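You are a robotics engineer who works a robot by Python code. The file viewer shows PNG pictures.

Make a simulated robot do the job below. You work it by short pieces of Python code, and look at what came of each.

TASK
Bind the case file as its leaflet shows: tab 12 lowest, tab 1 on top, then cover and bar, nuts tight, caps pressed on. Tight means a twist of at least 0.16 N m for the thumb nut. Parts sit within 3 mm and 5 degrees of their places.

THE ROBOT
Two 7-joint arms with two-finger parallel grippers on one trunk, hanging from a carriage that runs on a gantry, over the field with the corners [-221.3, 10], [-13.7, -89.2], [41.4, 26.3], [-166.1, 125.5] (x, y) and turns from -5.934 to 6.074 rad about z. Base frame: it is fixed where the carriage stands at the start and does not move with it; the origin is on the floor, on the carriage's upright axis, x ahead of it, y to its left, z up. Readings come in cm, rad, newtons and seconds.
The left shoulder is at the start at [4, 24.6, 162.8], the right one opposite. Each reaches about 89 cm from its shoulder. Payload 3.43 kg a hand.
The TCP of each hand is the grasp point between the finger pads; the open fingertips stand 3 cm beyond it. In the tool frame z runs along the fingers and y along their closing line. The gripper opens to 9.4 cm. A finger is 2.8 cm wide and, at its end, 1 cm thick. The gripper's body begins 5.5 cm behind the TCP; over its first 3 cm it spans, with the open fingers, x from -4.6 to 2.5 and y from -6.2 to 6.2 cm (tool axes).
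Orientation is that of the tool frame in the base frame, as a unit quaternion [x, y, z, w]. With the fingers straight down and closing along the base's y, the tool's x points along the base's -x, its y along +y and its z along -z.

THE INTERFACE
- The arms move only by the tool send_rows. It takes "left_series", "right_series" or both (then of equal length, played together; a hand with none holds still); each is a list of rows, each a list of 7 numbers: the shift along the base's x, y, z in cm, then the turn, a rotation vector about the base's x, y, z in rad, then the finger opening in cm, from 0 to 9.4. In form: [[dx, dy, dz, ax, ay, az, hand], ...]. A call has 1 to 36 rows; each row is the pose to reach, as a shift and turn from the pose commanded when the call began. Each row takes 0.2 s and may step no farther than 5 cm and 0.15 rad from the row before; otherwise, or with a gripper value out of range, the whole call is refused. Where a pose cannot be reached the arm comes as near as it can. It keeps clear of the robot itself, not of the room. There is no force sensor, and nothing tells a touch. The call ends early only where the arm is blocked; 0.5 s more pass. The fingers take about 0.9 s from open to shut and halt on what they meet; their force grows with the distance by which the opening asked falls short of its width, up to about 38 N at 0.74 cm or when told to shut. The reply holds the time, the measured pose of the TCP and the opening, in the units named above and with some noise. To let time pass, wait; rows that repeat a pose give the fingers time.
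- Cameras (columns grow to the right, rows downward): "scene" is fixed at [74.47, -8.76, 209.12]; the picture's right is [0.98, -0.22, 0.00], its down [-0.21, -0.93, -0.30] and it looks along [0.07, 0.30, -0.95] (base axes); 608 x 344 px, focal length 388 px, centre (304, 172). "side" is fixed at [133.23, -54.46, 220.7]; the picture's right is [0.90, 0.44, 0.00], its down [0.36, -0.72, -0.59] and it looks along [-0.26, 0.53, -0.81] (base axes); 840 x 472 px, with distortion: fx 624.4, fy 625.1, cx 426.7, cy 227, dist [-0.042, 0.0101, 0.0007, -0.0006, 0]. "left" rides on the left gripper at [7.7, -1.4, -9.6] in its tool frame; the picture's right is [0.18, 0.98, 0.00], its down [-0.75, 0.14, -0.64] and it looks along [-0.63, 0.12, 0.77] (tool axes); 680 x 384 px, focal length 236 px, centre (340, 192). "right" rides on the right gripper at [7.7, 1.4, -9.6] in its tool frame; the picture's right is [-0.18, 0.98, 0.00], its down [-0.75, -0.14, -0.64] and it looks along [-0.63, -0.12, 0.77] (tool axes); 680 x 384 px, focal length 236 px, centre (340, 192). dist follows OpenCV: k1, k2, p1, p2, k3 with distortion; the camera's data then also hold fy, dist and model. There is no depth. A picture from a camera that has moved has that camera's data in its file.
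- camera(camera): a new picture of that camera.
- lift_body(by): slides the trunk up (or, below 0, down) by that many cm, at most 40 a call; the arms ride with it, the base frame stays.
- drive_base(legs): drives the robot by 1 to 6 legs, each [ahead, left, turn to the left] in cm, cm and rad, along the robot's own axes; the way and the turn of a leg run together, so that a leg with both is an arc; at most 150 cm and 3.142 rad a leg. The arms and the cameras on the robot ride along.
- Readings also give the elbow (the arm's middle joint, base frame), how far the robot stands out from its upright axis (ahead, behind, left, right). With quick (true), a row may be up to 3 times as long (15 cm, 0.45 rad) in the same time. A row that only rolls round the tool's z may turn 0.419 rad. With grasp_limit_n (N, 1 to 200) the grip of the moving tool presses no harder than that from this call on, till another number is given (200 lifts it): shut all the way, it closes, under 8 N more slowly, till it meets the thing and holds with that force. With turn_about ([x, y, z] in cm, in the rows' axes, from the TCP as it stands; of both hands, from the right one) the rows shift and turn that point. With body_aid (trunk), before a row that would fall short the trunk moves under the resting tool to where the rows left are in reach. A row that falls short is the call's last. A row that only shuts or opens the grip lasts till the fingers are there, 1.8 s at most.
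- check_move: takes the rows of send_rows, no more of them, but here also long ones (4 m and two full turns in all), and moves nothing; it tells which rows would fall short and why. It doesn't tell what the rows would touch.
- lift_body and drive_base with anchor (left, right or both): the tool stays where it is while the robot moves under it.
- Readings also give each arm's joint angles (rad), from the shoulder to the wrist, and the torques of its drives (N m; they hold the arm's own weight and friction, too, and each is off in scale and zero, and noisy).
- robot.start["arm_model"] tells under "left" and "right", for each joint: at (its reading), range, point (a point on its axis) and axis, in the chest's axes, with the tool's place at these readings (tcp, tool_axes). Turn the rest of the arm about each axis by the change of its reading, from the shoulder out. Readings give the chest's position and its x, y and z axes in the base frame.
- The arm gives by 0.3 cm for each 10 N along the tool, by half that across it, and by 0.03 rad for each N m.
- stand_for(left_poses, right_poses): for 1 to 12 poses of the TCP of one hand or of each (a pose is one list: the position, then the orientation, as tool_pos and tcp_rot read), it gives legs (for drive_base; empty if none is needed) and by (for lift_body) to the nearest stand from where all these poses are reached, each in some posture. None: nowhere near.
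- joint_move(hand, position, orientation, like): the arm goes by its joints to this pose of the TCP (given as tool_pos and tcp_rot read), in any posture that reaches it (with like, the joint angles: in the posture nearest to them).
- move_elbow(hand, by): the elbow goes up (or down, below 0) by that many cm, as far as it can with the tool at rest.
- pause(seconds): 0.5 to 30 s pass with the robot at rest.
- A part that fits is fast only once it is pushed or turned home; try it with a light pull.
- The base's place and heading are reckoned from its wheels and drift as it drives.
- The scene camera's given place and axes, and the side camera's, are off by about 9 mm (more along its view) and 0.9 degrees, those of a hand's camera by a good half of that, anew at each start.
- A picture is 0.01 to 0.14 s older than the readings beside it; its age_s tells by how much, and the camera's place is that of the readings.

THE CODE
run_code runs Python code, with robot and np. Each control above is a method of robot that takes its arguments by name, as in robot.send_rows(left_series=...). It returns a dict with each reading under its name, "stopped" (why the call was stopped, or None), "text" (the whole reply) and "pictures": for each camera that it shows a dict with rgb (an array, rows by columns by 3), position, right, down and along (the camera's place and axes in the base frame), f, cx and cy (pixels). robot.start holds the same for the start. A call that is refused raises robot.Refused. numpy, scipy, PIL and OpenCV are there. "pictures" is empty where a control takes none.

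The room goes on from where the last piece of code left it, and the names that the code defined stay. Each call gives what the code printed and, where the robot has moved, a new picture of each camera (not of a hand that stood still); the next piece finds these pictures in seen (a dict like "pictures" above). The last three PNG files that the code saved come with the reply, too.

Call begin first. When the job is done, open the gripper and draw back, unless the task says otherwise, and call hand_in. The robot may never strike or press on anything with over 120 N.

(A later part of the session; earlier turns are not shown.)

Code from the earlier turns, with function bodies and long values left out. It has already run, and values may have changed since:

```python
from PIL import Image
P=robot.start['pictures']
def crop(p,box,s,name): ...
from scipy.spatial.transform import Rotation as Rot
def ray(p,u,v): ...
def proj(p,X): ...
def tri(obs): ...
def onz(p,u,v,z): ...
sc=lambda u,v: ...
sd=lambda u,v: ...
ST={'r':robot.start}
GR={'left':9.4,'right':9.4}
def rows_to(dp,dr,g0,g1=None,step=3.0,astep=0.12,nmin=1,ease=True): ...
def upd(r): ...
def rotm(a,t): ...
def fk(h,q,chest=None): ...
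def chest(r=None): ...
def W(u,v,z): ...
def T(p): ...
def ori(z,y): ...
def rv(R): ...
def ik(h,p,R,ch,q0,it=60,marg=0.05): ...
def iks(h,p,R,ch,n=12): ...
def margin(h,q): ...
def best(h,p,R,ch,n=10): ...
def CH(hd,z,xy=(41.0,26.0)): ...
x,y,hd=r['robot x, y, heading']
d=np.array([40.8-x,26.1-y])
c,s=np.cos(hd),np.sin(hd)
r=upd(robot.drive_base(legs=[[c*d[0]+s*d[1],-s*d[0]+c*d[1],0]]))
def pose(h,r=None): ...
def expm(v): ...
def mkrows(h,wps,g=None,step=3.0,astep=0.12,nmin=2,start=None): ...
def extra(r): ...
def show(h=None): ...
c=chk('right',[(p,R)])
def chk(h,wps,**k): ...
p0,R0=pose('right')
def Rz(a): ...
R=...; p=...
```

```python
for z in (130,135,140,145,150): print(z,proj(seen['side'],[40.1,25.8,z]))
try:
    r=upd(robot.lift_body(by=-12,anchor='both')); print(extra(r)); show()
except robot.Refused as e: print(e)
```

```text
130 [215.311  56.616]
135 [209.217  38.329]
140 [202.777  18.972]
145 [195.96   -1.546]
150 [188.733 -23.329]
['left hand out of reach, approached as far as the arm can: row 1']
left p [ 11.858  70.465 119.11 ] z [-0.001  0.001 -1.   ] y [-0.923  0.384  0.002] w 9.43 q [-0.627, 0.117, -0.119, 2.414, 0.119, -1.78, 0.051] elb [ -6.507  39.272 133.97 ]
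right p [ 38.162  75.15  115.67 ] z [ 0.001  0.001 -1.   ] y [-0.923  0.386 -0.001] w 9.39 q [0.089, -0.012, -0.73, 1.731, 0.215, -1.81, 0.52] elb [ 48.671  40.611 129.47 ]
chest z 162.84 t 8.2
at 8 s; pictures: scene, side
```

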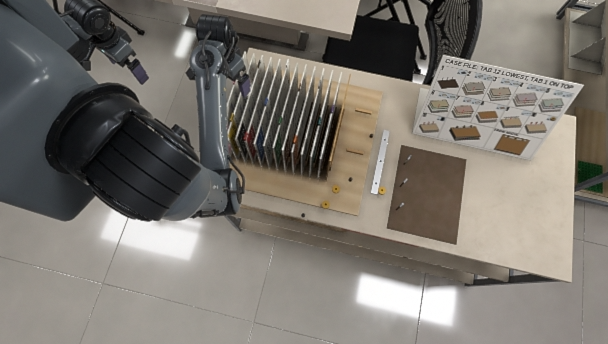

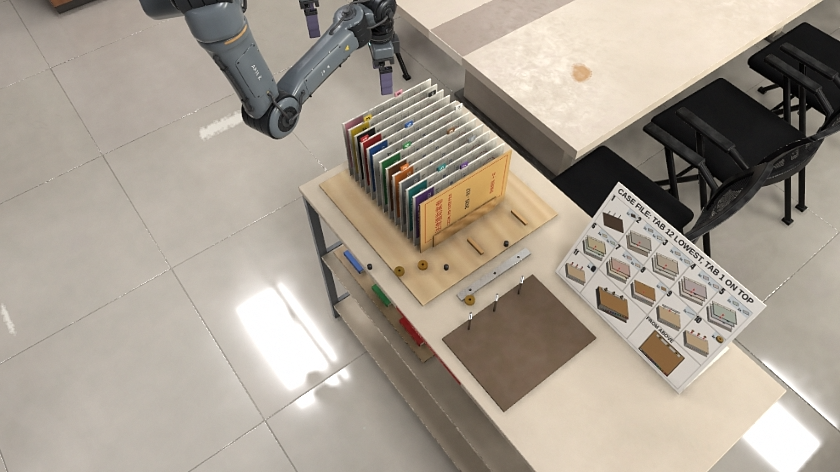

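```python
def jmp(h,p,R,q=None):
    k=dict(hand=h,position=[float(x) for x in p],orientation=[float(x) for x in Rot.from_matrix(R).as_quat()])
    if q is not None: k['like']=[float(x) for x in q]
    r=upd(robot.joint_move(**k)); e=extra(r)
    if e: print(e)
    return r
def jm(h,q):
    p,R,_,_=fk(h,q,chest()); return jmp(h,p,R,q)
def qq(h): return np.array(ST['r'][h+'_joint angles'])
def desc(h,q,ch=None):
    p,R,ps,_=fk(h,q,ch or chest()); print(h,np.array(q),'p',T(p),'z',T(R[:,2]),'x',T(R[:,0]),'elb',T(ps[3]),'wr',T(ps[5]))
ql=[-0.3,0.25,0.1,2.0,0,-0.5,0]; desc('left',ql)
qr=[0.2,0.3,0.3,1.6,0,-1.0,0]; desc('right',qr)
jm('left',ql); jm('right',qr); show()
```

```text
left [-0.3   0.25  0.1   2.    0.   -0.5   0.  ] p [ 11.408 101.92  126.327] z [ 0.256  0.907 -0.335] x [-0.358 -0.233 -0.904] elb [ -7.145  51.188 130.637] wr [  6.555  84.685 132.686]
right [ 0.2  0.3  0.3  1.6  0.  -1.   0. ] p [ 97.502  75.172 128.278] z [ 0.633  0.468 -0.617] x [-0.312 -0.575 -0.756] elb [ 62.508  39.411 131.981] wr [ 85.484  66.281 140.006]
left p [ 11.369 101.921 126.34 ] z [ 0.256  0.905 -0.341] y [-0.897  0.354  0.265] w 9.43 q [-0.297, 0.264, 0.093, 2.005, 0.005, -0.513, 0.01] elb [ -7.466  51.594 130.23 ]
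right p [ 97.589  75.258 128.02 ] z [ 0.632  0.47  -0.615] y [-0.709  0.671 -0.216] w 9.39 q [0.201, 0.304, 0.3, 1.595, -0.007, -0.995, 0.01] elb [ 62.566  39.234 131.96 ]
chest z 162.63 t 13.0
at 13 s; pictures: scene, right, left, side
```

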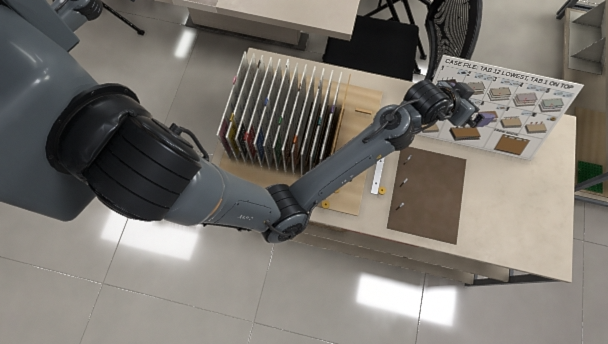

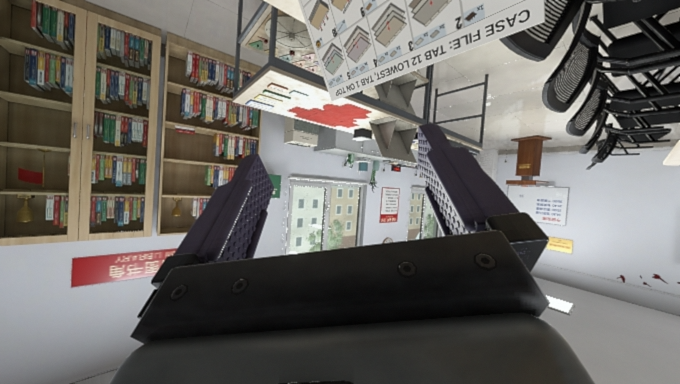

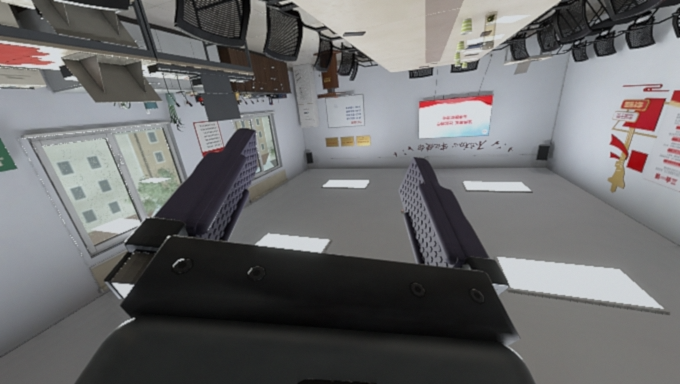

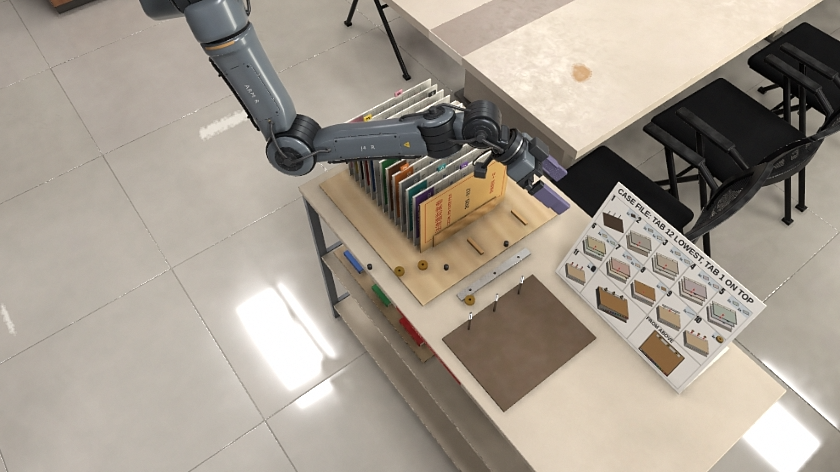

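```python
for n,a,b in [('TL',(443,55),(618,182)),('TR',(584,85),(767,305)),('BR',(531,160),(679,394)),('BL',(413,133),(556,272))]:
    X,e=tri([(P['scene'],*a),(P['side'],*b)]);print(n,T(X),e)
print('other table',T(tri([(P['scene'],351,40),(P['side'],577,152)])[0]))
def ik_near(h,p,R,q0=None,n=15,ch=None):
    ch=ch or chest(); q0=qq(h) if q0 is None else np.array(q0)
    S=[]
    q,ok=ik(h,p,R,ch,q0,80)
    if ok:S.append(q)
    S+=iks(h,p,R,ch,n)
    if not S: return None
    S.sort(key=lambda q:np.linalg.norm((q-q0)*[1,1,1,1,1,.7,.3])+ (0.3-min(margin(h,q),0.3))*4)
    return S[0]
p=W(70,76,117);R=ori([-0.0,0,-1],[0,-1,0])
q=ik_near('right',p,R); desc('right',q)
jmp('right',p,R,q); show('right')
```

```text
TL [ 95.705 103.027 107.877] [0.47, 0.47]
TR [137.233 102.098 108.627] [0.69, 0.69]
BR [137.058  87.524  82.451] [0.67, 0.67]
BL [95.757 88.297 82.089] [0.66, 0.66]
other table [ 66.53  126.442  76.824]
right [ 0.229 -0.035  0.189  1.593 -0.309 -1.823 -1.843] p [ 70.008  75.985 117.   ] z [-0. -0. -1.] x [ 1. -0.  0.] elb [ 52.429  45.123 130.341] wr [ 69.998  75.984 136.   ]
right p [ 70.01  76.11 117.02] z [-0.004 -0.001 -1.   ] y [ 0.003 -1.     0.001] w 9.39 q [0.236, -0.037, 0.194, 1.585, -0.316, -1.824, -1.845] elb [ 52.355  45.399 130.37 ]
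chest z 162.66 t 15.8
at 16 s; pictures: scene, right, side
```

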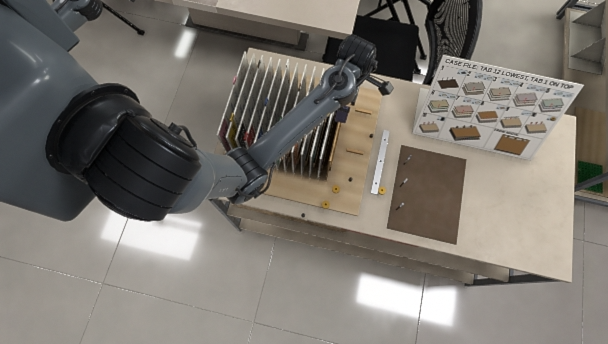

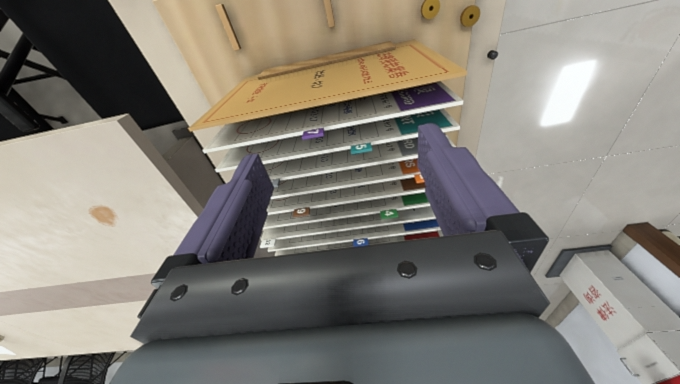

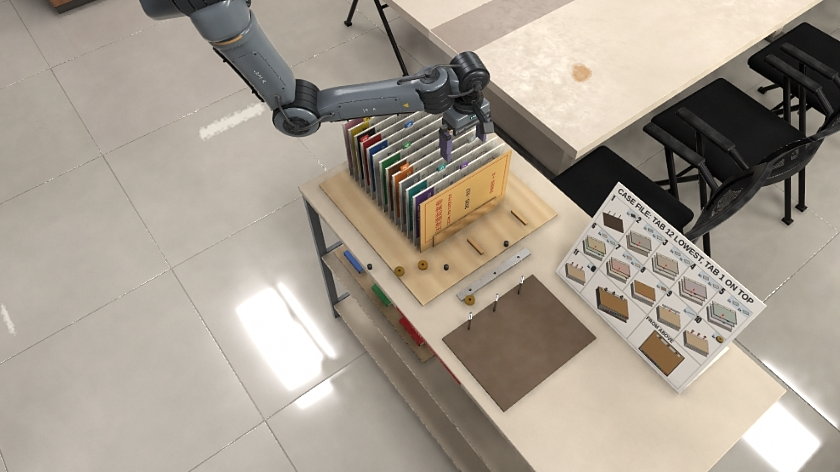

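```python
def go(h,wps,g=None,step=3.0,astep=0.12,nmin=2,quiet=False,**kw):
    if isinstance(wps,tuple): wps=[wps]
    rows=mkrows(h,wps,g=g,step=step,astep=astep,nmin=nmin)
    assert len(rows)<=36,len(rows)
    r=upd(robot.send_rows(**{h+'_series':rows},**kw)); GR[h]=rows[-1][6]
    e=extra(r)
    if e: print(e)
    ST['ok']=not e and not r.get('stopped')
    return r
SH={}
def snap(cam,name=None,n=1):
    r=upd(robot.pause(seconds=0.5))
    ims=[robot.camera(camera=cam)['pictures'][cam] for i in range(n)]
    p=dict(ims[0])
    if n>1: p['rgb']=np.clip(np.mean([i['rgb'] for i in ims],0)+.5,0,255).astype(np.uint8)
    p['rd']={k:v for k,v in r.items() if k not in('pictures','text')}; p['cam']=cam
    if name: SH[name]=p
    return p
def tile(ims,name,cols=1):
    ims=[Image.fromarray(i) if isinstance(i,np.ndarray) else i for i in ims]
    w=max(i.width for i in ims);h=max(i.height for i in ims);rows=(len(ims)+cols-1)//cols
    o=Image.new('RGB',(w*cols,h*rows))
    for k,i in enumerate(ims): o.paste(i,((k%cols)*w,(k//cols)*h))
    o.save(name)
def cr(p,box,s):
    im=Image.fromarray(p['rgb'] if isinstance(p,dict) else p).crop(box)
    return im.resize((int(im.width*s),int(im.height*s)),Image.BICUBIC)
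R=ori([-0.55,0,-1],[0,-1,0])
for i,(u,v,z) in enumerate([(64,78,112),(54,78,112),(45,78,112)]):
    print(chk('right',[(W(u,v,z),R)]))
    go('right',(W(u,v,z),R))
    if not ST['ok']: break
    snap('right',f't{i}',3); show('right')
for i in range(3):
    if f't{i}' in SH: cr(SH[f't{i}'],(60,0,620,260),2.5).save(f'{"abc"[i]}.png')
```

```text
every row is in reach
right p [ 63.951  77.687 112.09 ] z [-0.475 -0.003 -0.88 ] y [ 0.    -1.     0.003] w 9.39 q [0.375, -0.222, 0.452, 1.288, 0.059, -1.885, -2.328] elb [ 48.728  50.959 132.52 ]
chest z 162.65 t 19.0
right hand would fall short: row 1 (row 1: the arm would meet the robot's body; short by 2.5 cm and 0.0 rad; another posture of the arm reaches the last pose; with body_aid the robot looks for a place from which the rows are in reach)
["right hand out of reach, approached as far as the arm can: row 4 (row 4: the arm would meet the robot's body; short by 2.4 cm and 0.0 rad)"]
at 21 s; pictures: scene, right, side, a.png
```

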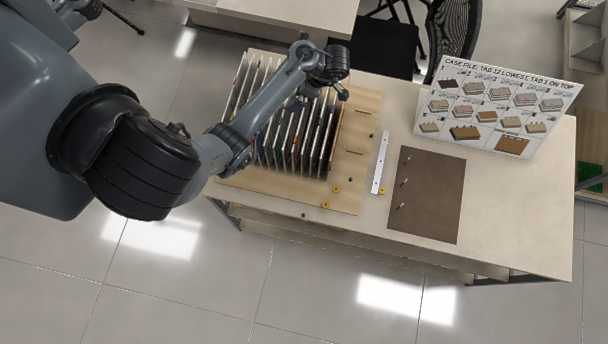

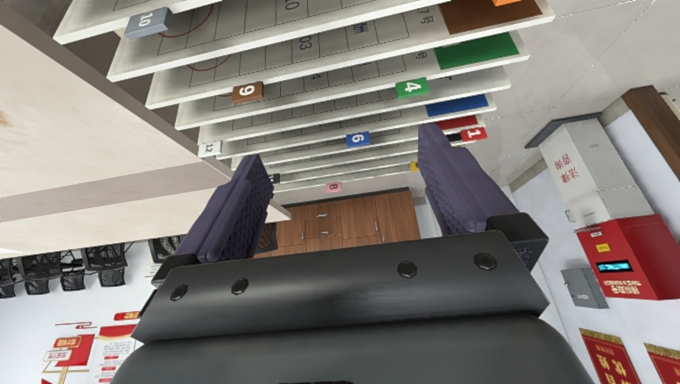

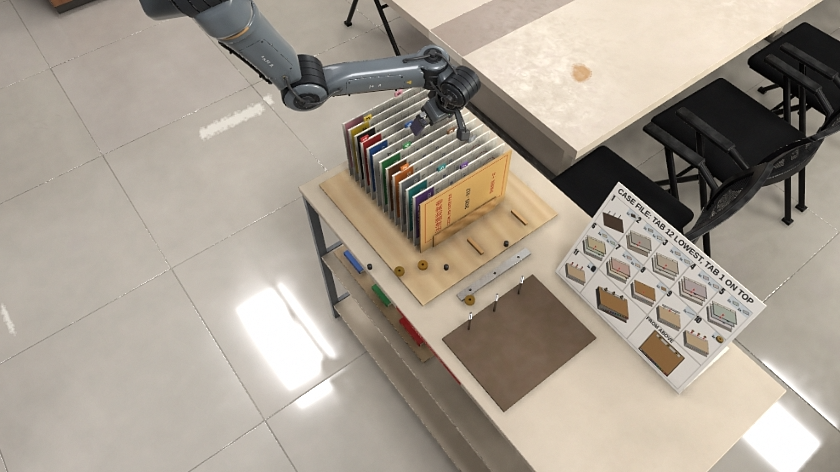

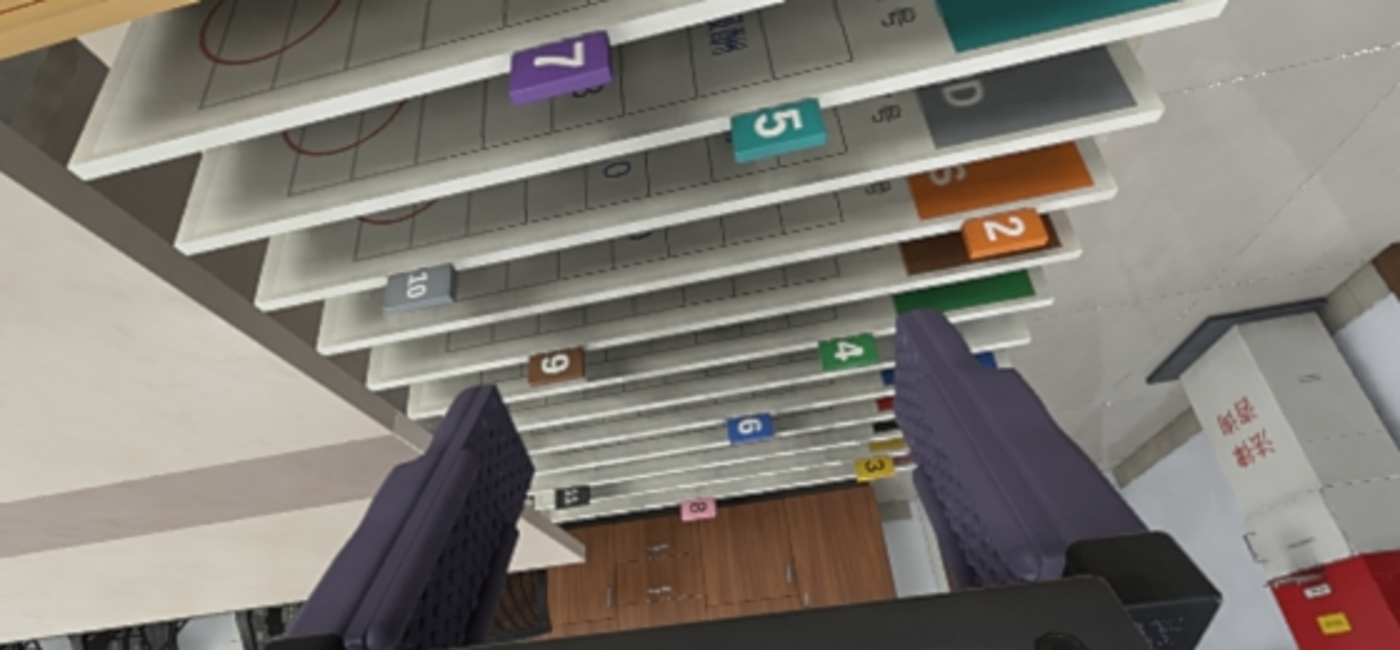

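```python
SLOT={8:0,3:1,11:2,1:3,6:4,12:5,4:6,9:7,2:8,10:9,5:10,7:11,0:12}
snap('right','t1',3)
p=W(92,50,128);R=ori([0.5,0.2,-1],[0,-1,0])
q=ik_near('right',p,R); desc('right',q)
go('right',(W(66,74,117),ori([-0.1,0,-1],[0,-1,0])))
jmp('right',p,R,q); show('right')
r=upd(robot.lift_body(by=-20)); print(extra(r)); show()
```

```text
right [-0.072  0.305  0.479  2.007  1.241 -1.701  2.659] p [ 91.999  50.    128.001] z [ 0.44   0.176 -0.88 ] x [ 0.894 -0.     0.447] elb [ 59.692  31.032 130.643] wr [ 83.624  46.666 144.726]
right p [ 92.152  50.047 127.97 ] z [ 0.439  0.172 -0.882] y [ 0.078 -0.985 -0.153] w 9.39 q [-0.072, 0.314, 0.473, 2.0, 1.251, -1.705, 2.653] elb [ 60.013  30.901 130.72 ]
chest z 162.77 t 28.8
[]
left p [ 11.405 101.916 106.37 ] z [ 0.256  0.906 -0.339] y [-0.898  0.352  0.263] w 9.43 q [-0.298, 0.25, 0.101, 2.005, -0.003, -0.513, 0.0] elb [ -7.234  50.918 110.51 ]
right p [ 91.99   50.013 107.98 ] z [ 0.439  0.172 -0.882] y [ 0.08  -0.985 -0.153] w 9.39 q [-0.07, 0.302, 0.482, 2.004, 1.218, -1.7, 2.67] elb [ 59.706  31.095 110.66 ]
chest z 142.64 t 31.9
at 32 s; pictures: scene, right, left, side
```

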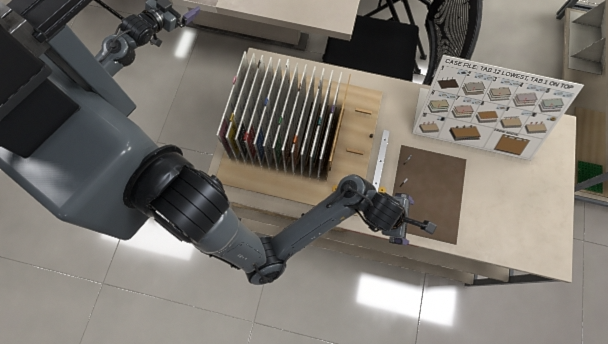

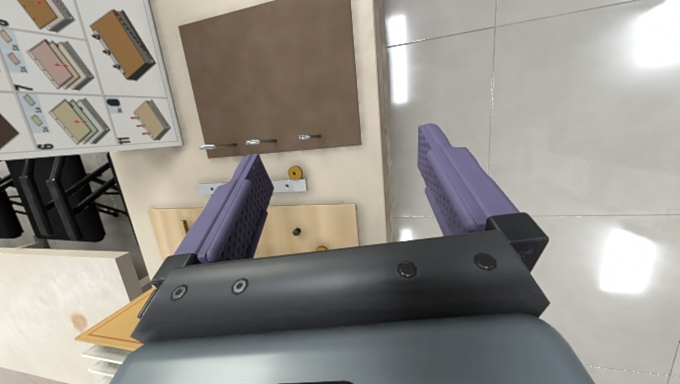

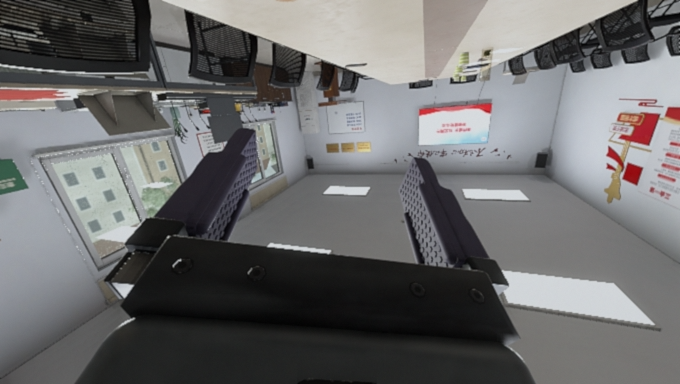

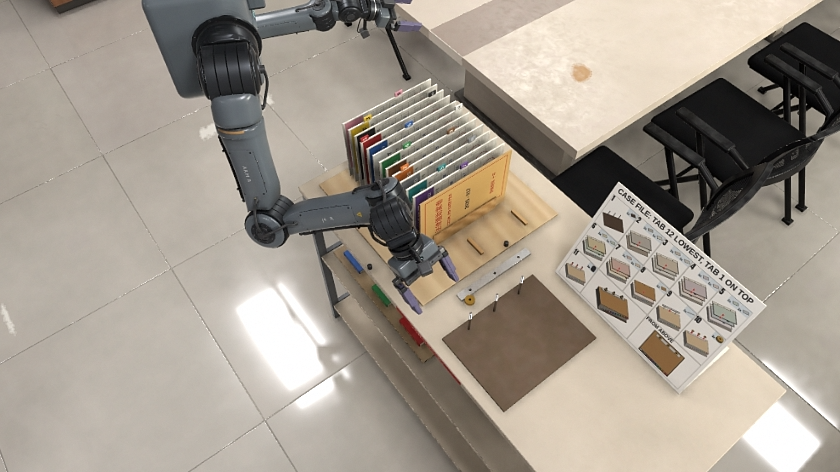

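```python
X,e=tri([(seen['scene'],124,238),(seen['side'],186,96)]);print('trunk corner',T(X),e, chest()[1].T@(X-chest()[0]))
snap('right','p0',3)
R=ori([0.3,0.3,-1],[0,-1,0]); p=W(90,62,99)
print(chk('right',[(p,R)])); q=ik_near('right',p,R); desc('right',q)
```

```text
trunk corner [ 33.367  28.632 130.968] [1.29, 1.29] [ -7.806 -12.794 -11.671]
every row is in reach
right [ 0.292 -0.055  0.638  1.681  0.978 -1.432  2.628] p [89.998 61.998 99.004] z [ 0.276  0.276 -0.921] x [ 0.958 -0.     0.287] elb [ 53.499  46.197 110.861] wr [ 84.739  56.761 116.494]
at 32 s; pictures: scene, side
```

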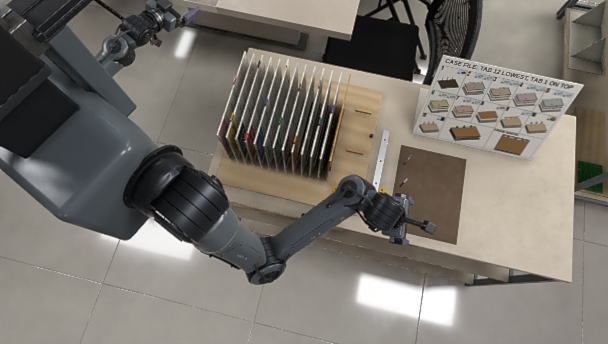

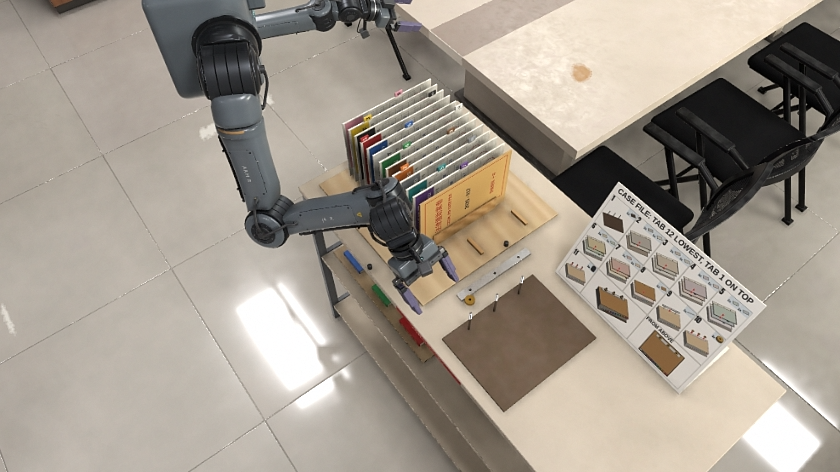

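```python
def okq(h,q):
    if q[1]<-0.05: return False
    if abs(q[5])>1.72 and abs(q[6])<0.9: return False
    return True
def best(h,p,R,ch,n=10):
    s=[q for q in iks(h,p,R,ch,n) if okq(h,q) and q[0]<2 and q[1]<1.7]
    if not s: return None
    return max(s,key=lambda q:margin(h,q))
def reach(h,p,R,ch):
    sh=ch[0]+ch[1]@np.array([4,24.62 if h=='left' else -24.62,0]); return np.linalg.norm(p-19*R[:,2]-sh)
XY=(41.2,26.1)
for hd in (45,52,60):
  print('heading',hd)
  for cz in (116,122,128):
    ch=CH(hd,cz,XY)
    print(' place',cz,[round(reach('right',W(u,51.5,84),ori([0,1,0],[0,0,1]),ch),1) for u in (98,103)],'nut',round(reach('right',W(95,76,88),ori([0,0,-1],[0,1,0]),ch),1), 'look',round(reach('left',W(86,66,100),ori([0.5,0,-0.87],[0,1,0]),ch),1))
  for cz in (125,135,145,155):
    ch=CH(hd,cz,XY)
    for u in (35.4,69.7):
      a=best('left',W(u,76,102.5),ori([0,0,-1],[-1,0,0]),ch,8); b=best('left',W(u,76,102.5),ori([0,0,-1],[1,0,0]),ch,8)
      print(' pick',cz,u,round(reach('left',W(u,76,102.5),ori([0,0,-1],[-1,0,0]),ch),1),a,b)
```

```text
heading 45
 place 116 [np.float64(61.6), np.float64(65.9)] nut 70.1 look 65.8
 place 122 [np.float64(64.9), np.float64(69.0)] nut 71.1 look 66.0
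 place 128 [np.float64(68.6), np.float64(72.5)] nut 72.6 look 66.8
 pick 125 35.4 28.5 None None
 pick 125 69.7 60.6 None None
 pick 135 35.4 31.4 None [ 1.691  0.713 -1.94   2.359 -1.299 -0.139  0.825]
 pick 135 69.7 62.0 None None
 pick 145 35.4 36.8 [-0.278  0.068 -0.247  2.219 -0.01  -1.933  1.052] [ 1.373  0.703 -1.932  2.163 -1.238 -0.394  0.636]
 pick 145 69.7 64.9 None None
 pick 155 35.4 43.9 [-0.276  0.159 -0.395  1.961  0.443 -1.654  0.767] [ 0.613  0.692 -1.245  1.857 -1.404 -0.764  0.188]
 pick 155 69.7 69.2 None None
heading 52
 place 116 [np.float64(60.0), np.float64(64.3)] nut 67.1 look 68.3
 place 122 [np.float64(63.4), np.float64(67.5)] nut 68.2 look 68.5
 place 128 [np.float64(67.2), np.float64(71.0)] nut 69.8 look 69.3
 pick 125 35.4 31.5 None [ 1.958  0.603 -1.834  2.352 -1.32   0.198  0.824]
 pick 125 69.7 63.4 None None
 pick 135 35.4 34.1 [ 1.622  0.591 -1.843  2.253 -1.353 -0.12  -2.405] [ 1.689  0.574 -1.92   2.259 -1.287 -0.102  0.746]
 pick 135 69.7 64.7 None None
 pick 145 35.4 39.2 None [ 1.363  0.573 -1.89   2.069 -1.267 -0.357  0.562]
 pick 145 69.7 67.5 None None
 pick 155 35.4 45.9 [ 1.094  0.551 -1.851  1.813 -1.133 -0.517 -2.845] [-0.231  0.03  -0.256  1.892 -0.325 -1.666 -1.899]
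 pick 155 69.7 71.6 None None
heading 60
 place 116 [np.float64(58.7), np.float64(63.0)] nut 63.9 look 70.9
 place 122 [np.float64(62.2), np.float64(66.2)] nut 65.1 look 71.2
 place 128 [np.float64(66.0), np.float64(69.8)] nut 66.7 look 71.9
 pick 125 35.4 34.9 None [ 1.934  0.45  -1.81   2.23  -1.31   0.211  0.721]
 pick 125 69.7 66.3 None None
 pick 135 35.4 37.2 [ 1.638  0.433 -1.846  2.137 -1.329 -0.08  -2.502] [ 1.686  0.42  -1.901  2.143 -1.276 -0.062  0.65 ]
 pick 135 69.7 67.6 None None
 pick 145 35.4 41.9 [ 1.267  0.445 -1.749  1.943 -1.38  -0.368 -2.701] [ 1.271  0.445 -1.755  1.945 -1.376 -0.366  0.442]
 pick 145 69.7 70.3 None None
 pick 155 35.4 48.2 [-0.116  0.074 -0.504  1.808  0.087 -1.671  0.946] [-0.133  0.03  -0.402  1.804 -0.244 -1.673 -1.973]
 pick 155 69.7 74.2 None None
at 32 s; pictures: none, as the robot has not moved
```

```python
def okq(h,q):
    if q[1]<-0.25: return False
    if abs(q[5])>1.72 and abs(q[6])<0.9: return False
    return True
def fmt(q): return None if q is None else np.round(q,2)
for hd in (30,36,42):
  print('heading',hd)
  for cz in (114,120):
    ch=CH(hd,cz,XY)
    print(' place',cz,[round(float(reach('right',W(u,51.5,84),ori([0,1,0],[0,0,1]),ch)),1) for u in (98,103)],fmt(best('right',W(100,51.5,84),ori([0,1,0],[0,0,1]),ch)))
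    print(' look',round(reach('left',W(86,66,100),ori([0.5,0,-0.87],[0,-1,0]),ch),1),fmt(best('left',W(86,66,100),ori([0.5,0,-0.87],[0,-1,0]),ch)))
  for u,cz in ((35.4,150),(35.4,158),(52,145),(52,155),(69.7,140),(69.7,150)):
      ch=CH(hd,cz,XY)
      a=best('left',W(u,78,102.5),ori([0,0,-1],[-1,0,0]),ch,10)
      print(' pick',cz,u,round(reach('left',W(u,78,102.5),ori([0,0,-1],[-1,0,0]),ch),1),fmt(a))
```

```text
heading 30
 place 114 [65.0, 69.4] [ 0.98  0.57 -0.85  0.51 -0.89  1.    1.9 ]
 look 60.0 None
 place 120 [68.0, 72.2] [ 1.04  0.09  1.86  0.4  -0.23 -1.62 -0.35]
 look 60.0 [ 1.75 -0.01 -1.78  1.1  -1.03 -0.04 -0.94]
 pick 150 35.4 36.6 [-0.47 -0.16  0.2   2.22 -0.3  -1.74  1.1 ]
 pick 158 35.4 43.1 [-0.44  0.01 -0.09  1.97  0.69 -1.52  0.44]
 pick 145 52 44.5 [ 1.68  0.54 -2.27  1.9  -0.93 -0.1  -2.37]
 pick 155 52 50.5 [ 1.27  0.57 -2.01  1.64 -0.98 -0.29 -2.63]
 pick 140 69.7 57.7 [ 1.47  0.23 -1.77  1.15 -1.33  0.   -2.74]
 pick 150 69.7 61.7 [ 0.52 -0.12 -0.12  1.1  -0.69 -1.64  1.9 ]
heading 36
 place 114 [63.1, 67.5] [ 0.77  0.71 -0.53  0.72 -0.98  0.85  1.85]
 look 62.4 [ 1.68 -0.2  -1.39  0.79 -1.27 -0.22 -1.25]
 place 120 [66.2, 70.4] [ 0.91  0.6  -0.91  0.36 -0.81  1.17  1.86]
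 look 62.5 [ 1.72 -0.18 -1.74  0.91 -1.04 -0.01 -1.06]
 pick 150 35.4 38.2 [ 1.46  0.81 -2.26  2.14 -0.92 -0.45 -2.57]
 pick 158 35.4 44.5 [-0.32  0.08 -0.27  1.89  0.97 -1.56  0.25]
 pick 145 52 46.7 [ 0.08  0.02 -0.32  1.87  0.11 -1.94  1.15]
 pick 155 52 52.4 [ 0.03 -0.01 -0.28  1.64  0.03 -1.66  1.19]
 pick 140 69.7 60.2 [ 0.57 -0.22 -0.29  1.26 -0.07 -1.87  1.37]
 pick 150 69.7 64.0 [ 0.62 -0.17 -0.24  0.93 -0.7  -1.57  1.93]
heading 42
 place 114 [61.3, 65.7] [ 0.51  0.97 -0.64  1.07 -0.35  0.92  2.38]
 look 64.7 None
 place 120 [64.5, 68.7] [ 0.65  0.77 -0.57  0.64 -0.85  1.01  1.85]
 look 64.8 None
 pick 150 35.4 40.0 [-0.32  0.04 -0.14  2.11 -0.01 -1.78  1.  ]
 pick 158 35.4 46.0 [-0.25  0.1  -0.36  1.84  0.87 -1.58  0.34]
 pick 145 52 48.9 [ 1.64  0.28 -2.2   1.71 -0.96 -0.01 -2.47]
 pick 155 52 54.4 [ 0.1  -0.05 -0.31  1.54 -0.22 -1.65  1.37]
 pick 140 69.7 62.6 [ 1.58 -0.18 -2.13  0.85 -1.14  0.37 -2.76]
 pick 150 69.7 66.2 [ 0.99 -0.23 -0.65  0.38 -1.08 -1.09  2.42]
at 32 s; pictures: none, as the robot has not moved
```

```python
r=upd(robot.lift_body(by=20)); print(extra(r))
x,y,hd=r['robot x, y, heading']
r=upd(robot.drive_base(legs=[[0,0,0.171-hd]])); print(extra(r))
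x,y,hd=r['robot x, y, heading']; print(x,y,hd)
d=np.array([41.2-x,26.2-y]);c,s=np.cos(hd),np.sin(hd)
r=upd(robot.drive_base(legs=[[c*d[0]+s*d[1],-s*d[0]+c*d[1],0]])); print(extra(r))
print(r['robot x, y, heading'],r['chest position']); show()
```

```text
[]
[]
40.25 25.93 0.181
[]
[41.35, 26.1, 0.184] [41.04, 26.01, 162.62]
left p [ 44.939 100.741 126.29 ] z [ 0.679  0.653 -0.335] y [-0.599  0.757  0.262] w 9.43 q [-0.3, 0.251, 0.099, 2.005, 0.002, -0.504, 0.003] elb [  2.975  66.183 130.77 ]
right p [ 87.976  15.182 127.89 ] z [ 0.465 -0.077 -0.882] y [-0.431 -0.89  -0.149] w 9.39 q [-0.073, 0.309, 0.48, 2.007, 1.216, -1.705, 2.679] elb [ 50.53   15.179 130.58 ]
chest z 162.62 t 38.3
at 38 s; pictures: scene, right, left, side
```

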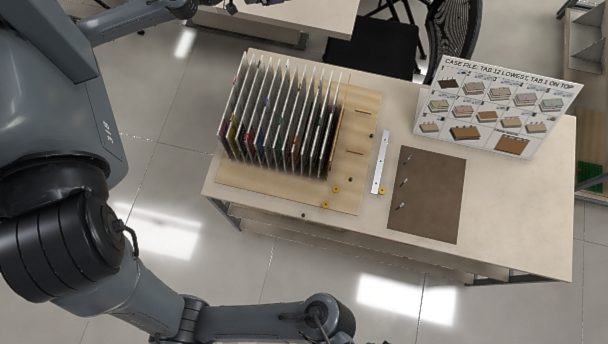

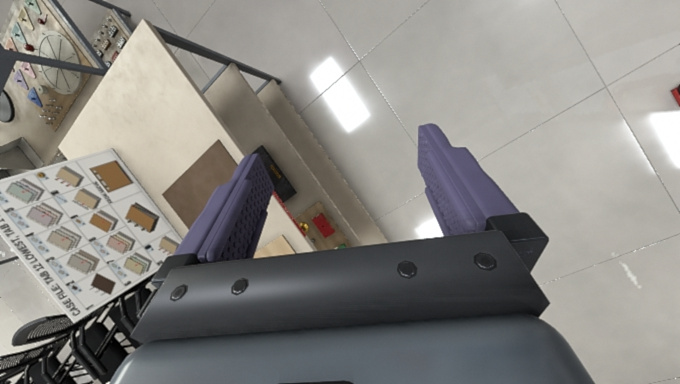

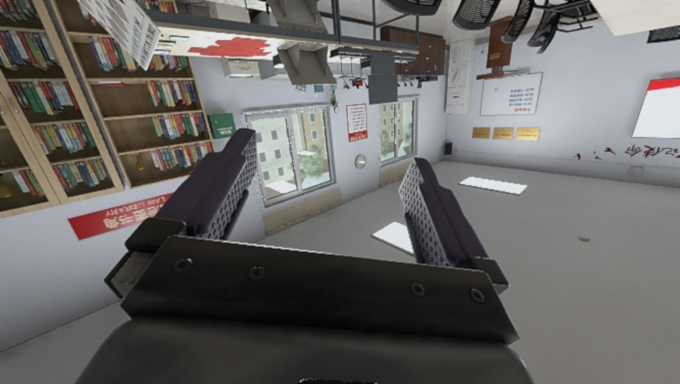

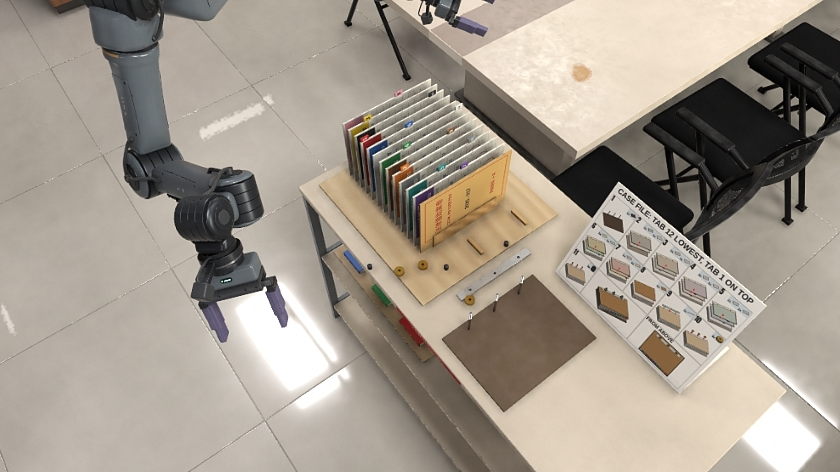

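```python
A=[];B=[];C=[]
for i in range(12):
    r=upd(robot.pause(seconds=0.5)); p=robot.camera(camera='right')['pictures']['right']
    A.append(r['right_tool_pos']+r['right_tcp_rot']+r['right_joint angles']+[r['right_width']]); B.append(np.r_[p['position'],p['right'],p['down'],p['along']]); C.append(r['chest position'])
print(np.std(A,0)*1000); print(np.std(B,0)*1000); print(np.std(C,0)); print(np.array(A)[:4,:7]); print(np.array(B)[:4]*10)
ims=[robot.camera(camera='right')['pictures']['right'] for i in range(4)]
print([ (i['position'],i['age_s']) for i in ims]); print(np.std([i['rgb'].astype(float) for i in ims],0).mean())
def chz(z):
    c=chest(); return np.array([c[0][0],c[0][1],z]),c[1]
for cz in (115,118):
    for q in sorted([q for q in iks('right',W(99,51.5,84),ori([0,1,0],[0,0,1]),chz(cz),14) if okq('right',q)],key=lambda q:q[2])[::3]: desc('right',q,chz(cz))
    for q in sorted([q for q in iks('left',W(88,66,98),ori([0.5,0,-0.87],[0,-1,0]),chz(cz),25) if okq('left',q)],key=lambda q:q[2])[::2]: desc('left',q,chz(cz))
```

```text
[0.    3.727 0.    0.    0.    0.    0.    0.    0.    0.    0.    0.    0.    0.    0.   ]
[0.    0.    4.33  0.    0.    0.043 0.047 0.028 0.037 0.047 0.043 0.   ]
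[0.003 0.    0.   ]
[[ 85.65  -25.2   127.9     0.864  -0.441   0.241   0.035]
 [ 85.65  -25.19  127.9     0.864  -0.441   0.241   0.035]
 [ 85.65  -25.19  127.9     0.864  -0.441   0.241   0.035]
 [ 85.65  -25.2   127.9     0.864  -0.441   0.241   0.035]]
[[ 846.9   -292.9   1396.3     -8.566   -4.615   -2.306   -5.107    8.218    2.527    0.729    3.342   -9.396]
 [ 846.9   -292.9   1396.3     -8.566   -4.615   -2.307   -5.107    8.218    2.527    0.73     3.343   -9.396]
 [ 846.9   -292.9   1396.3     -8.566   -4.615   -2.307   -5.108    8.217    2.527    0.729    3.343   -9.396]
 [ 846.9   -292.9   1396.4     -8.566   -4.615   -2.306   -5.108    8.218    2.526    0.729    3.342   -9.396]]
[(array([ 84.69, -29.29, 139.64]), 0.038), (array([ 84.69, -29.29, 139.64]), 0.038), (array([ 84.69, -29.29, 139.64]), 0.038), (array([ 84.69, -29.29, 139.64]), 0.038)]
4.419206146808012
right [ 0.963  0.6   -2.065  0.278  1.388  0.709 -2.39 ] p [99.007 51.5   83.996] z [-0.  1.  0.] x [-1. -0. -0.] elb [72.118 24.693 96.944] wr [99.024 32.5   83.992]
right [ 1.004  0.849 -1.784  0.829  0.874  0.849 -2.951] p [98.998 51.5   84.001] z [ 0.  1. -0.] x [-1.  0.  0.] elb [ 73.708  17.68  101.209] wr [99.01  32.499 83.996]
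right [ 1.045  0.555 -0.637  0.111 -1.39   0.93   1.341] p [98.997 51.5   84.002] z [ 0.  1. -0.] x [-1.  0. -0.] elb [ 74.664  27.301 102.227] wr [98.997 32.5   83.99 ]
right [ 0.677  0.735 -0.49   0.815 -0.906  0.838  1.907] p [98.994 51.493 84.01 ] z [ 0.  1. -0.] x [-1.  0. -0.] elb [71.064 17.93  96.366] wr [98.993 32.493 84.   ]
right [ 0.902  0.679 -1.739  0.507  1.062  0.933 -2.77 ] p [98.997 51.5   84.002] z [ 0.  1. -0.] x [-1.  0.  0.] elb [ 72.125  22.159 100.058] wr [99.008 32.499 83.999]
right [ 0.694  0.778 -0.778  0.827 -0.519  0.985  2.174] p [98.981 51.497 84.017] z [ 0.  1. -0.] x [-1.  0. -0.] elb [71.113 17.222 99.691] wr [98.985 32.497 84.009]
right [ 0.736  0.703 -0.626  0.674 -0.865  0.946  1.871] p [98.996 51.499 84.004] z [ 0.  1. -0.] x [-1.  0. -0.] elb [71.598 19.743 99.654] wr [98.999 32.498 83.992]
right [ 0.866  0.62  -0.614  0.402 -1.136  0.952  1.589] p [98.99  51.499 84.006] z [ 0.  1. -0.] x [-1.  0. -0.] elb [ 72.987  23.616 101.411] wr [98.99  32.499 83.994]
right [ 0.764  0.678 -0.598  0.606 -0.961  0.935  1.779] p [98.996 51.499 84.003] z [ 0.  1. -0.] x [-1.  0. -0.] elb [71.916 20.761 99.934] wr [98.999 32.499 83.991]
at 44 s; pictures: scene, side
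```

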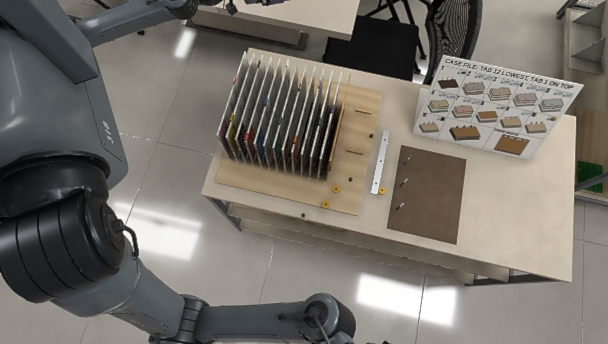

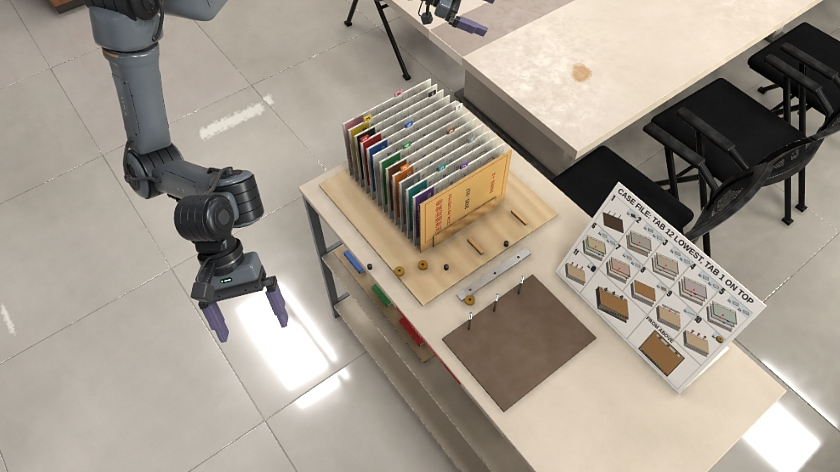

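```python
cz=117
for p,z,y in [((86,68,100),(0.55,0,-0.83),(0,-1,0)),((87,70,99),(0.6,-0.1,-0.8),(0,-1,0)),((88,68,100),(0.6,0,-0.8),(0,-1,0)),((86,72,100),(0.55,-0.15,-0.83),(0,-1,0))]:
    S=[q for q in iks('left',W(*p),ori(z,y),chz(cz),30) if q[0]<2.2]
    S.sort(key=lambda q:-q[1]); print(p,len(S))
    for q in S[:4]: desc('left',q,chz(cz))
```

```text
(86, 68, 100) 16
left [ 1.602 -0.123 -1.407  0.906 -1.158 -0.277 -1.276] p [ 85.989  67.999 100.001] z [ 0.553 -0.    -0.833] x [0.833 0.    0.553] elb [ 44.703  77.679 118.567] wr [ 75.49   68.016 115.837]
left [ 1.534 -0.134 -1.259  0.881 -1.206 -0.406 -1.367] p [ 85.983  68.006 100.005] z [ 0.553  0.    -0.833] x [0.833 0.    0.553] elb [ 44.838  77.466 116.738] wr [ 75.481  68.02  115.839]
left [ 1.528 -0.136 -1.246  0.878 -1.21  -0.417 -1.375] p [85.992 67.998 99.999] z [ 0.553 -0.    -0.834] x [0.834 0.    0.553] elb [ 44.857  77.419 116.584] wr [ 75.493  68.016 115.835]
left [ 1.851 -0.14  -1.905  1.021 -0.891  0.104 -0.924] p [ 85.999  68.    100.   ] z [ 0.552 -0.    -0.834] x [0.834 0.    0.552] elb [ 44.09   76.688 125.18 ] wr [ 75.505  68.016 115.84 ]
(87, 70, 99) 13
left [ 1.718 -0.05  -1.742  0.982 -0.872  0.046 -1.132] p [86.998 70.    99.   ] z [ 0.597 -0.1   -0.796] x [0.8 0.  0.6] elb [ 43.387  79.747 121.415] wr [ 75.656  71.907 114.124]
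left [ 1.501 -0.065 -1.274  0.887 -1.09  -0.288 -1.464] p [86.998 70.    99.   ] z [ 0.597 -0.099 -0.796] x [0.8 0.  0.6] elb [ 43.787  79.547 115.56 ] wr [ 75.654  71.908 114.122]
left [ 1.488 -0.068 -1.245  0.883 -1.099 -0.311 -1.484] p [86.996 70.    99.001] z [ 0.597 -0.099 -0.796] x [0.8 0.  0.6] elb [ 43.809  79.471 115.218] wr [ 75.651  71.907 114.122]
left [ 1.404 -0.095 -1.049  0.856 -1.148 -0.474 -1.612] p [86.999 70.    99.   ] z [ 0.597 -0.099 -0.796] x [0.8 0.  0.6] elb [ 43.962  78.758 112.985] wr [ 75.653  71.908 114.121]
(88, 68, 100) 14
left [ 1.581 -0.149 -1.392  0.846 -1.082 -0.303 -1.343] p [ 87.996  68.    100.   ] z [ 0.6  0.  -0.8] x [0.8 0.  0.6] elb [ 45.081  76.881 117.893] wr [ 76.594  68.017 115.199]
left [ 1.565 -0.151 -1.357  0.84  -1.092 -0.332 -1.368] p [ 87.997  68.    100.   ] z [ 0.6  0.  -0.8] x [0.8 0.  0.6] elb [ 45.103  76.85  117.482] wr [ 76.595  68.017 115.199]
left [ 1.556 -0.152 -1.336  0.838 -1.098 -0.35  -1.382] p [ 87.99   67.999 100.   ] z [ 0.6  0.  -0.8] x [0.8 0.  0.6] elb [ 45.11   76.84  117.231] wr [ 76.586  68.016 115.197]
left [ 1.793 -0.16  -1.846  0.94  -0.878  0.038 -1.004] p [ 87.998  68.    100.   ] z [ 0.6 -0.  -0.8] x [0.8 0.  0.6] elb [ 44.693  76.243 123.442] wr [ 76.599  68.016 115.201]
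(86, 72, 100) 12
left [ 1.756 -0.031 -1.776  0.943 -0.896  0.194 -1.148] p [ 85.999  72.    100.   ] z [ 0.546 -0.149 -0.824] x [0.834 0.    0.552] elb [ 42.91   80.236 122.608] wr [ 75.623  74.847 115.66 ]
left [ 1.679 -0.031 -1.601  0.895 -1.009  0.079 -1.279] p [ 85.998  72.    100.   ] z [ 0.546 -0.149 -0.824] x [0.834 0.    0.552] elb [ 43.171  80.343 120.549] wr [ 75.62   74.847 115.659]
left [ 1.628 -0.036 -1.48   0.863 -1.073 -0.009 -1.362] p [ 85.991  71.998 100.002] z [ 0.546 -0.149 -0.824] x [0.833 0.    0.553] elb [ 43.35   80.259 119.2  ] wr [ 75.609  74.845 115.659]
left [ 1.831 -0.041 -1.94   0.989 -0.769  0.287 -1.014] p [ 85.998  71.999 100.001] z [ 0.546 -0.149 -0.824] x [0.834 0.    0.552] elb [ 42.693  79.816 124.605] wr [ 75.621  74.845 115.661]
at 44 s; pictures: none, as the robot has not moved
```

```python
CZ=117.0
dz=ST['r']['chest position'][2]-CZ
qL,ok=ik('left',W(87,69,100),ori([0.58,-0.05,-0.81],[0,-1,0]),chz(CZ),[1.8,-0.05,-1.85,0.98,-0.85,0.1,-1.1]); print(ok); desc('left',qL,chz(CZ))
qR,ok=ik('right',W(99,43,94),ori([0,1,0],[0,0,1]),chz(CZ),[0.694,0.778,-0.778,0.827,-0.519,0.985,2.174]); print(ok); desc('right',qR,chz(CZ))
jm('left',qL); jm('right',qR); show()
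```

```text
True
left [ 1.789 -0.104 -1.826  0.978 -0.878  0.081 -1.031] p [ 86.998  69.    100.   ] z [ 0.581 -0.05  -0.812] x [0.813 0.    0.582] elb [ 43.93   77.956 123.459] wr [ 75.952  69.968 115.429]
True
right [ 0.469  1.047 -0.432  1.2   -0.617  0.914  2.32 ] p [98.996 42.999 94.003] z [ 0.  1. -0.] x [-1.  0. -0.] elb [ 69.05    7.606 102.168] wr [99.004 23.999 93.99 ]
left p [ 86.878  68.806 145.62 ] z [ 0.585 -0.051 -0.809] y [-0.028 -0.999  0.043] w 9.43 q [1.789, -0.101, -1.822, 0.984, -0.878, 0.075, -1.03] elb [ 43.9    78.029 169.06 ]
right p [ 99.052  43.067 139.64 ] z [ 0.002  1.    -0.002] y [0.002 0.002 1.   ] w 9.39 q [0.476, 1.059, -0.461, 1.208, -0.574, 0.918, 2.353] elb [ 69.085   7.413 147.98 ]
chest z 162.57 t 54.1
at 54 s; pictures: scene, right, left, side
```

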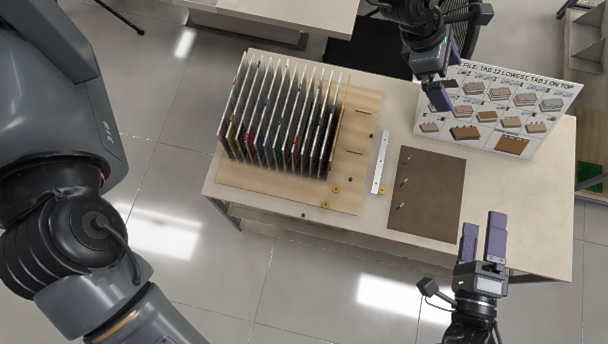

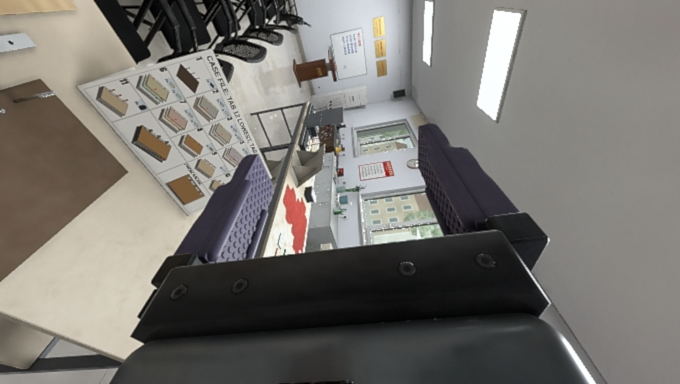

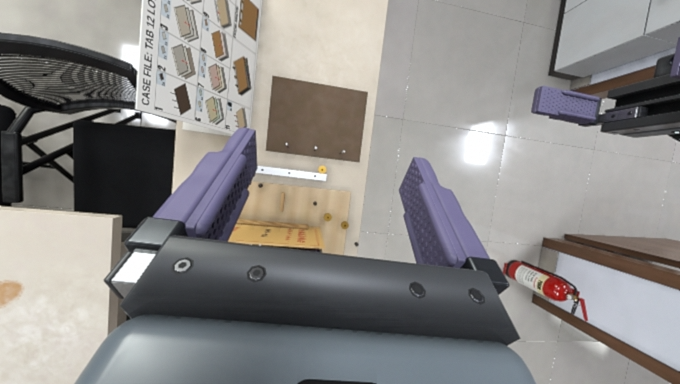

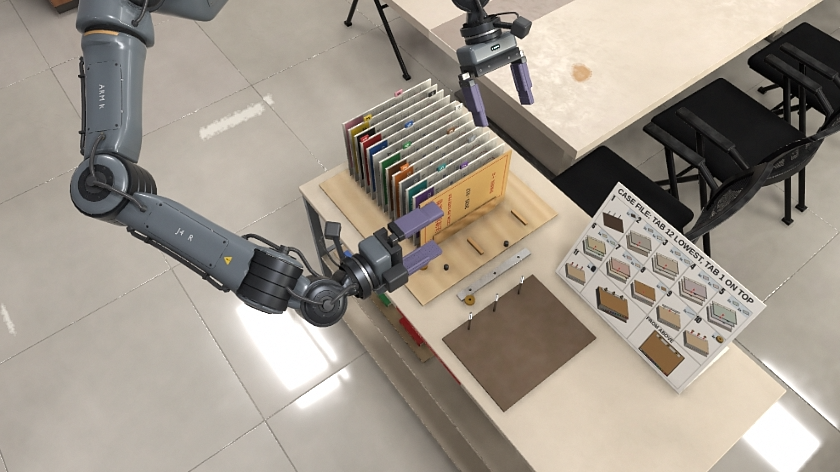

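```python
def both(name,n=3):
    a=snap('left','L'+name,n); b=snap('right','R'+name,n); return a,b
def lift(by,**k):
    r=upd(robot.lift_body(by=float(by),**k)); e=extra(r)
    if e: print(e)
    return r
both('h0')
lift(-15); both('h1')
lift(-17); both('h2'); show()
```

```text
left p [ 86.981  68.958 113.56 ] z [ 0.583 -0.052 -0.811] y [-0.028 -0.999  0.044] w 9.43 q [1.792, -0.105, -1.834, 0.983, -0.869, 0.084, -1.021] elb [ 43.778  77.891 136.94 ]
right p [ 99.097  43.089 107.58 ] z [-0.001  1.    -0.002] y [0.002 0.002 1.   ] w 9.39 q [0.473, 1.051, -0.44, 1.203, -0.607, 0.913, 2.328] elb [ 68.898   7.589 115.86 ]
chest z 130.58 t 62.4
at 62 s; pictures: scene, right, left, side
```

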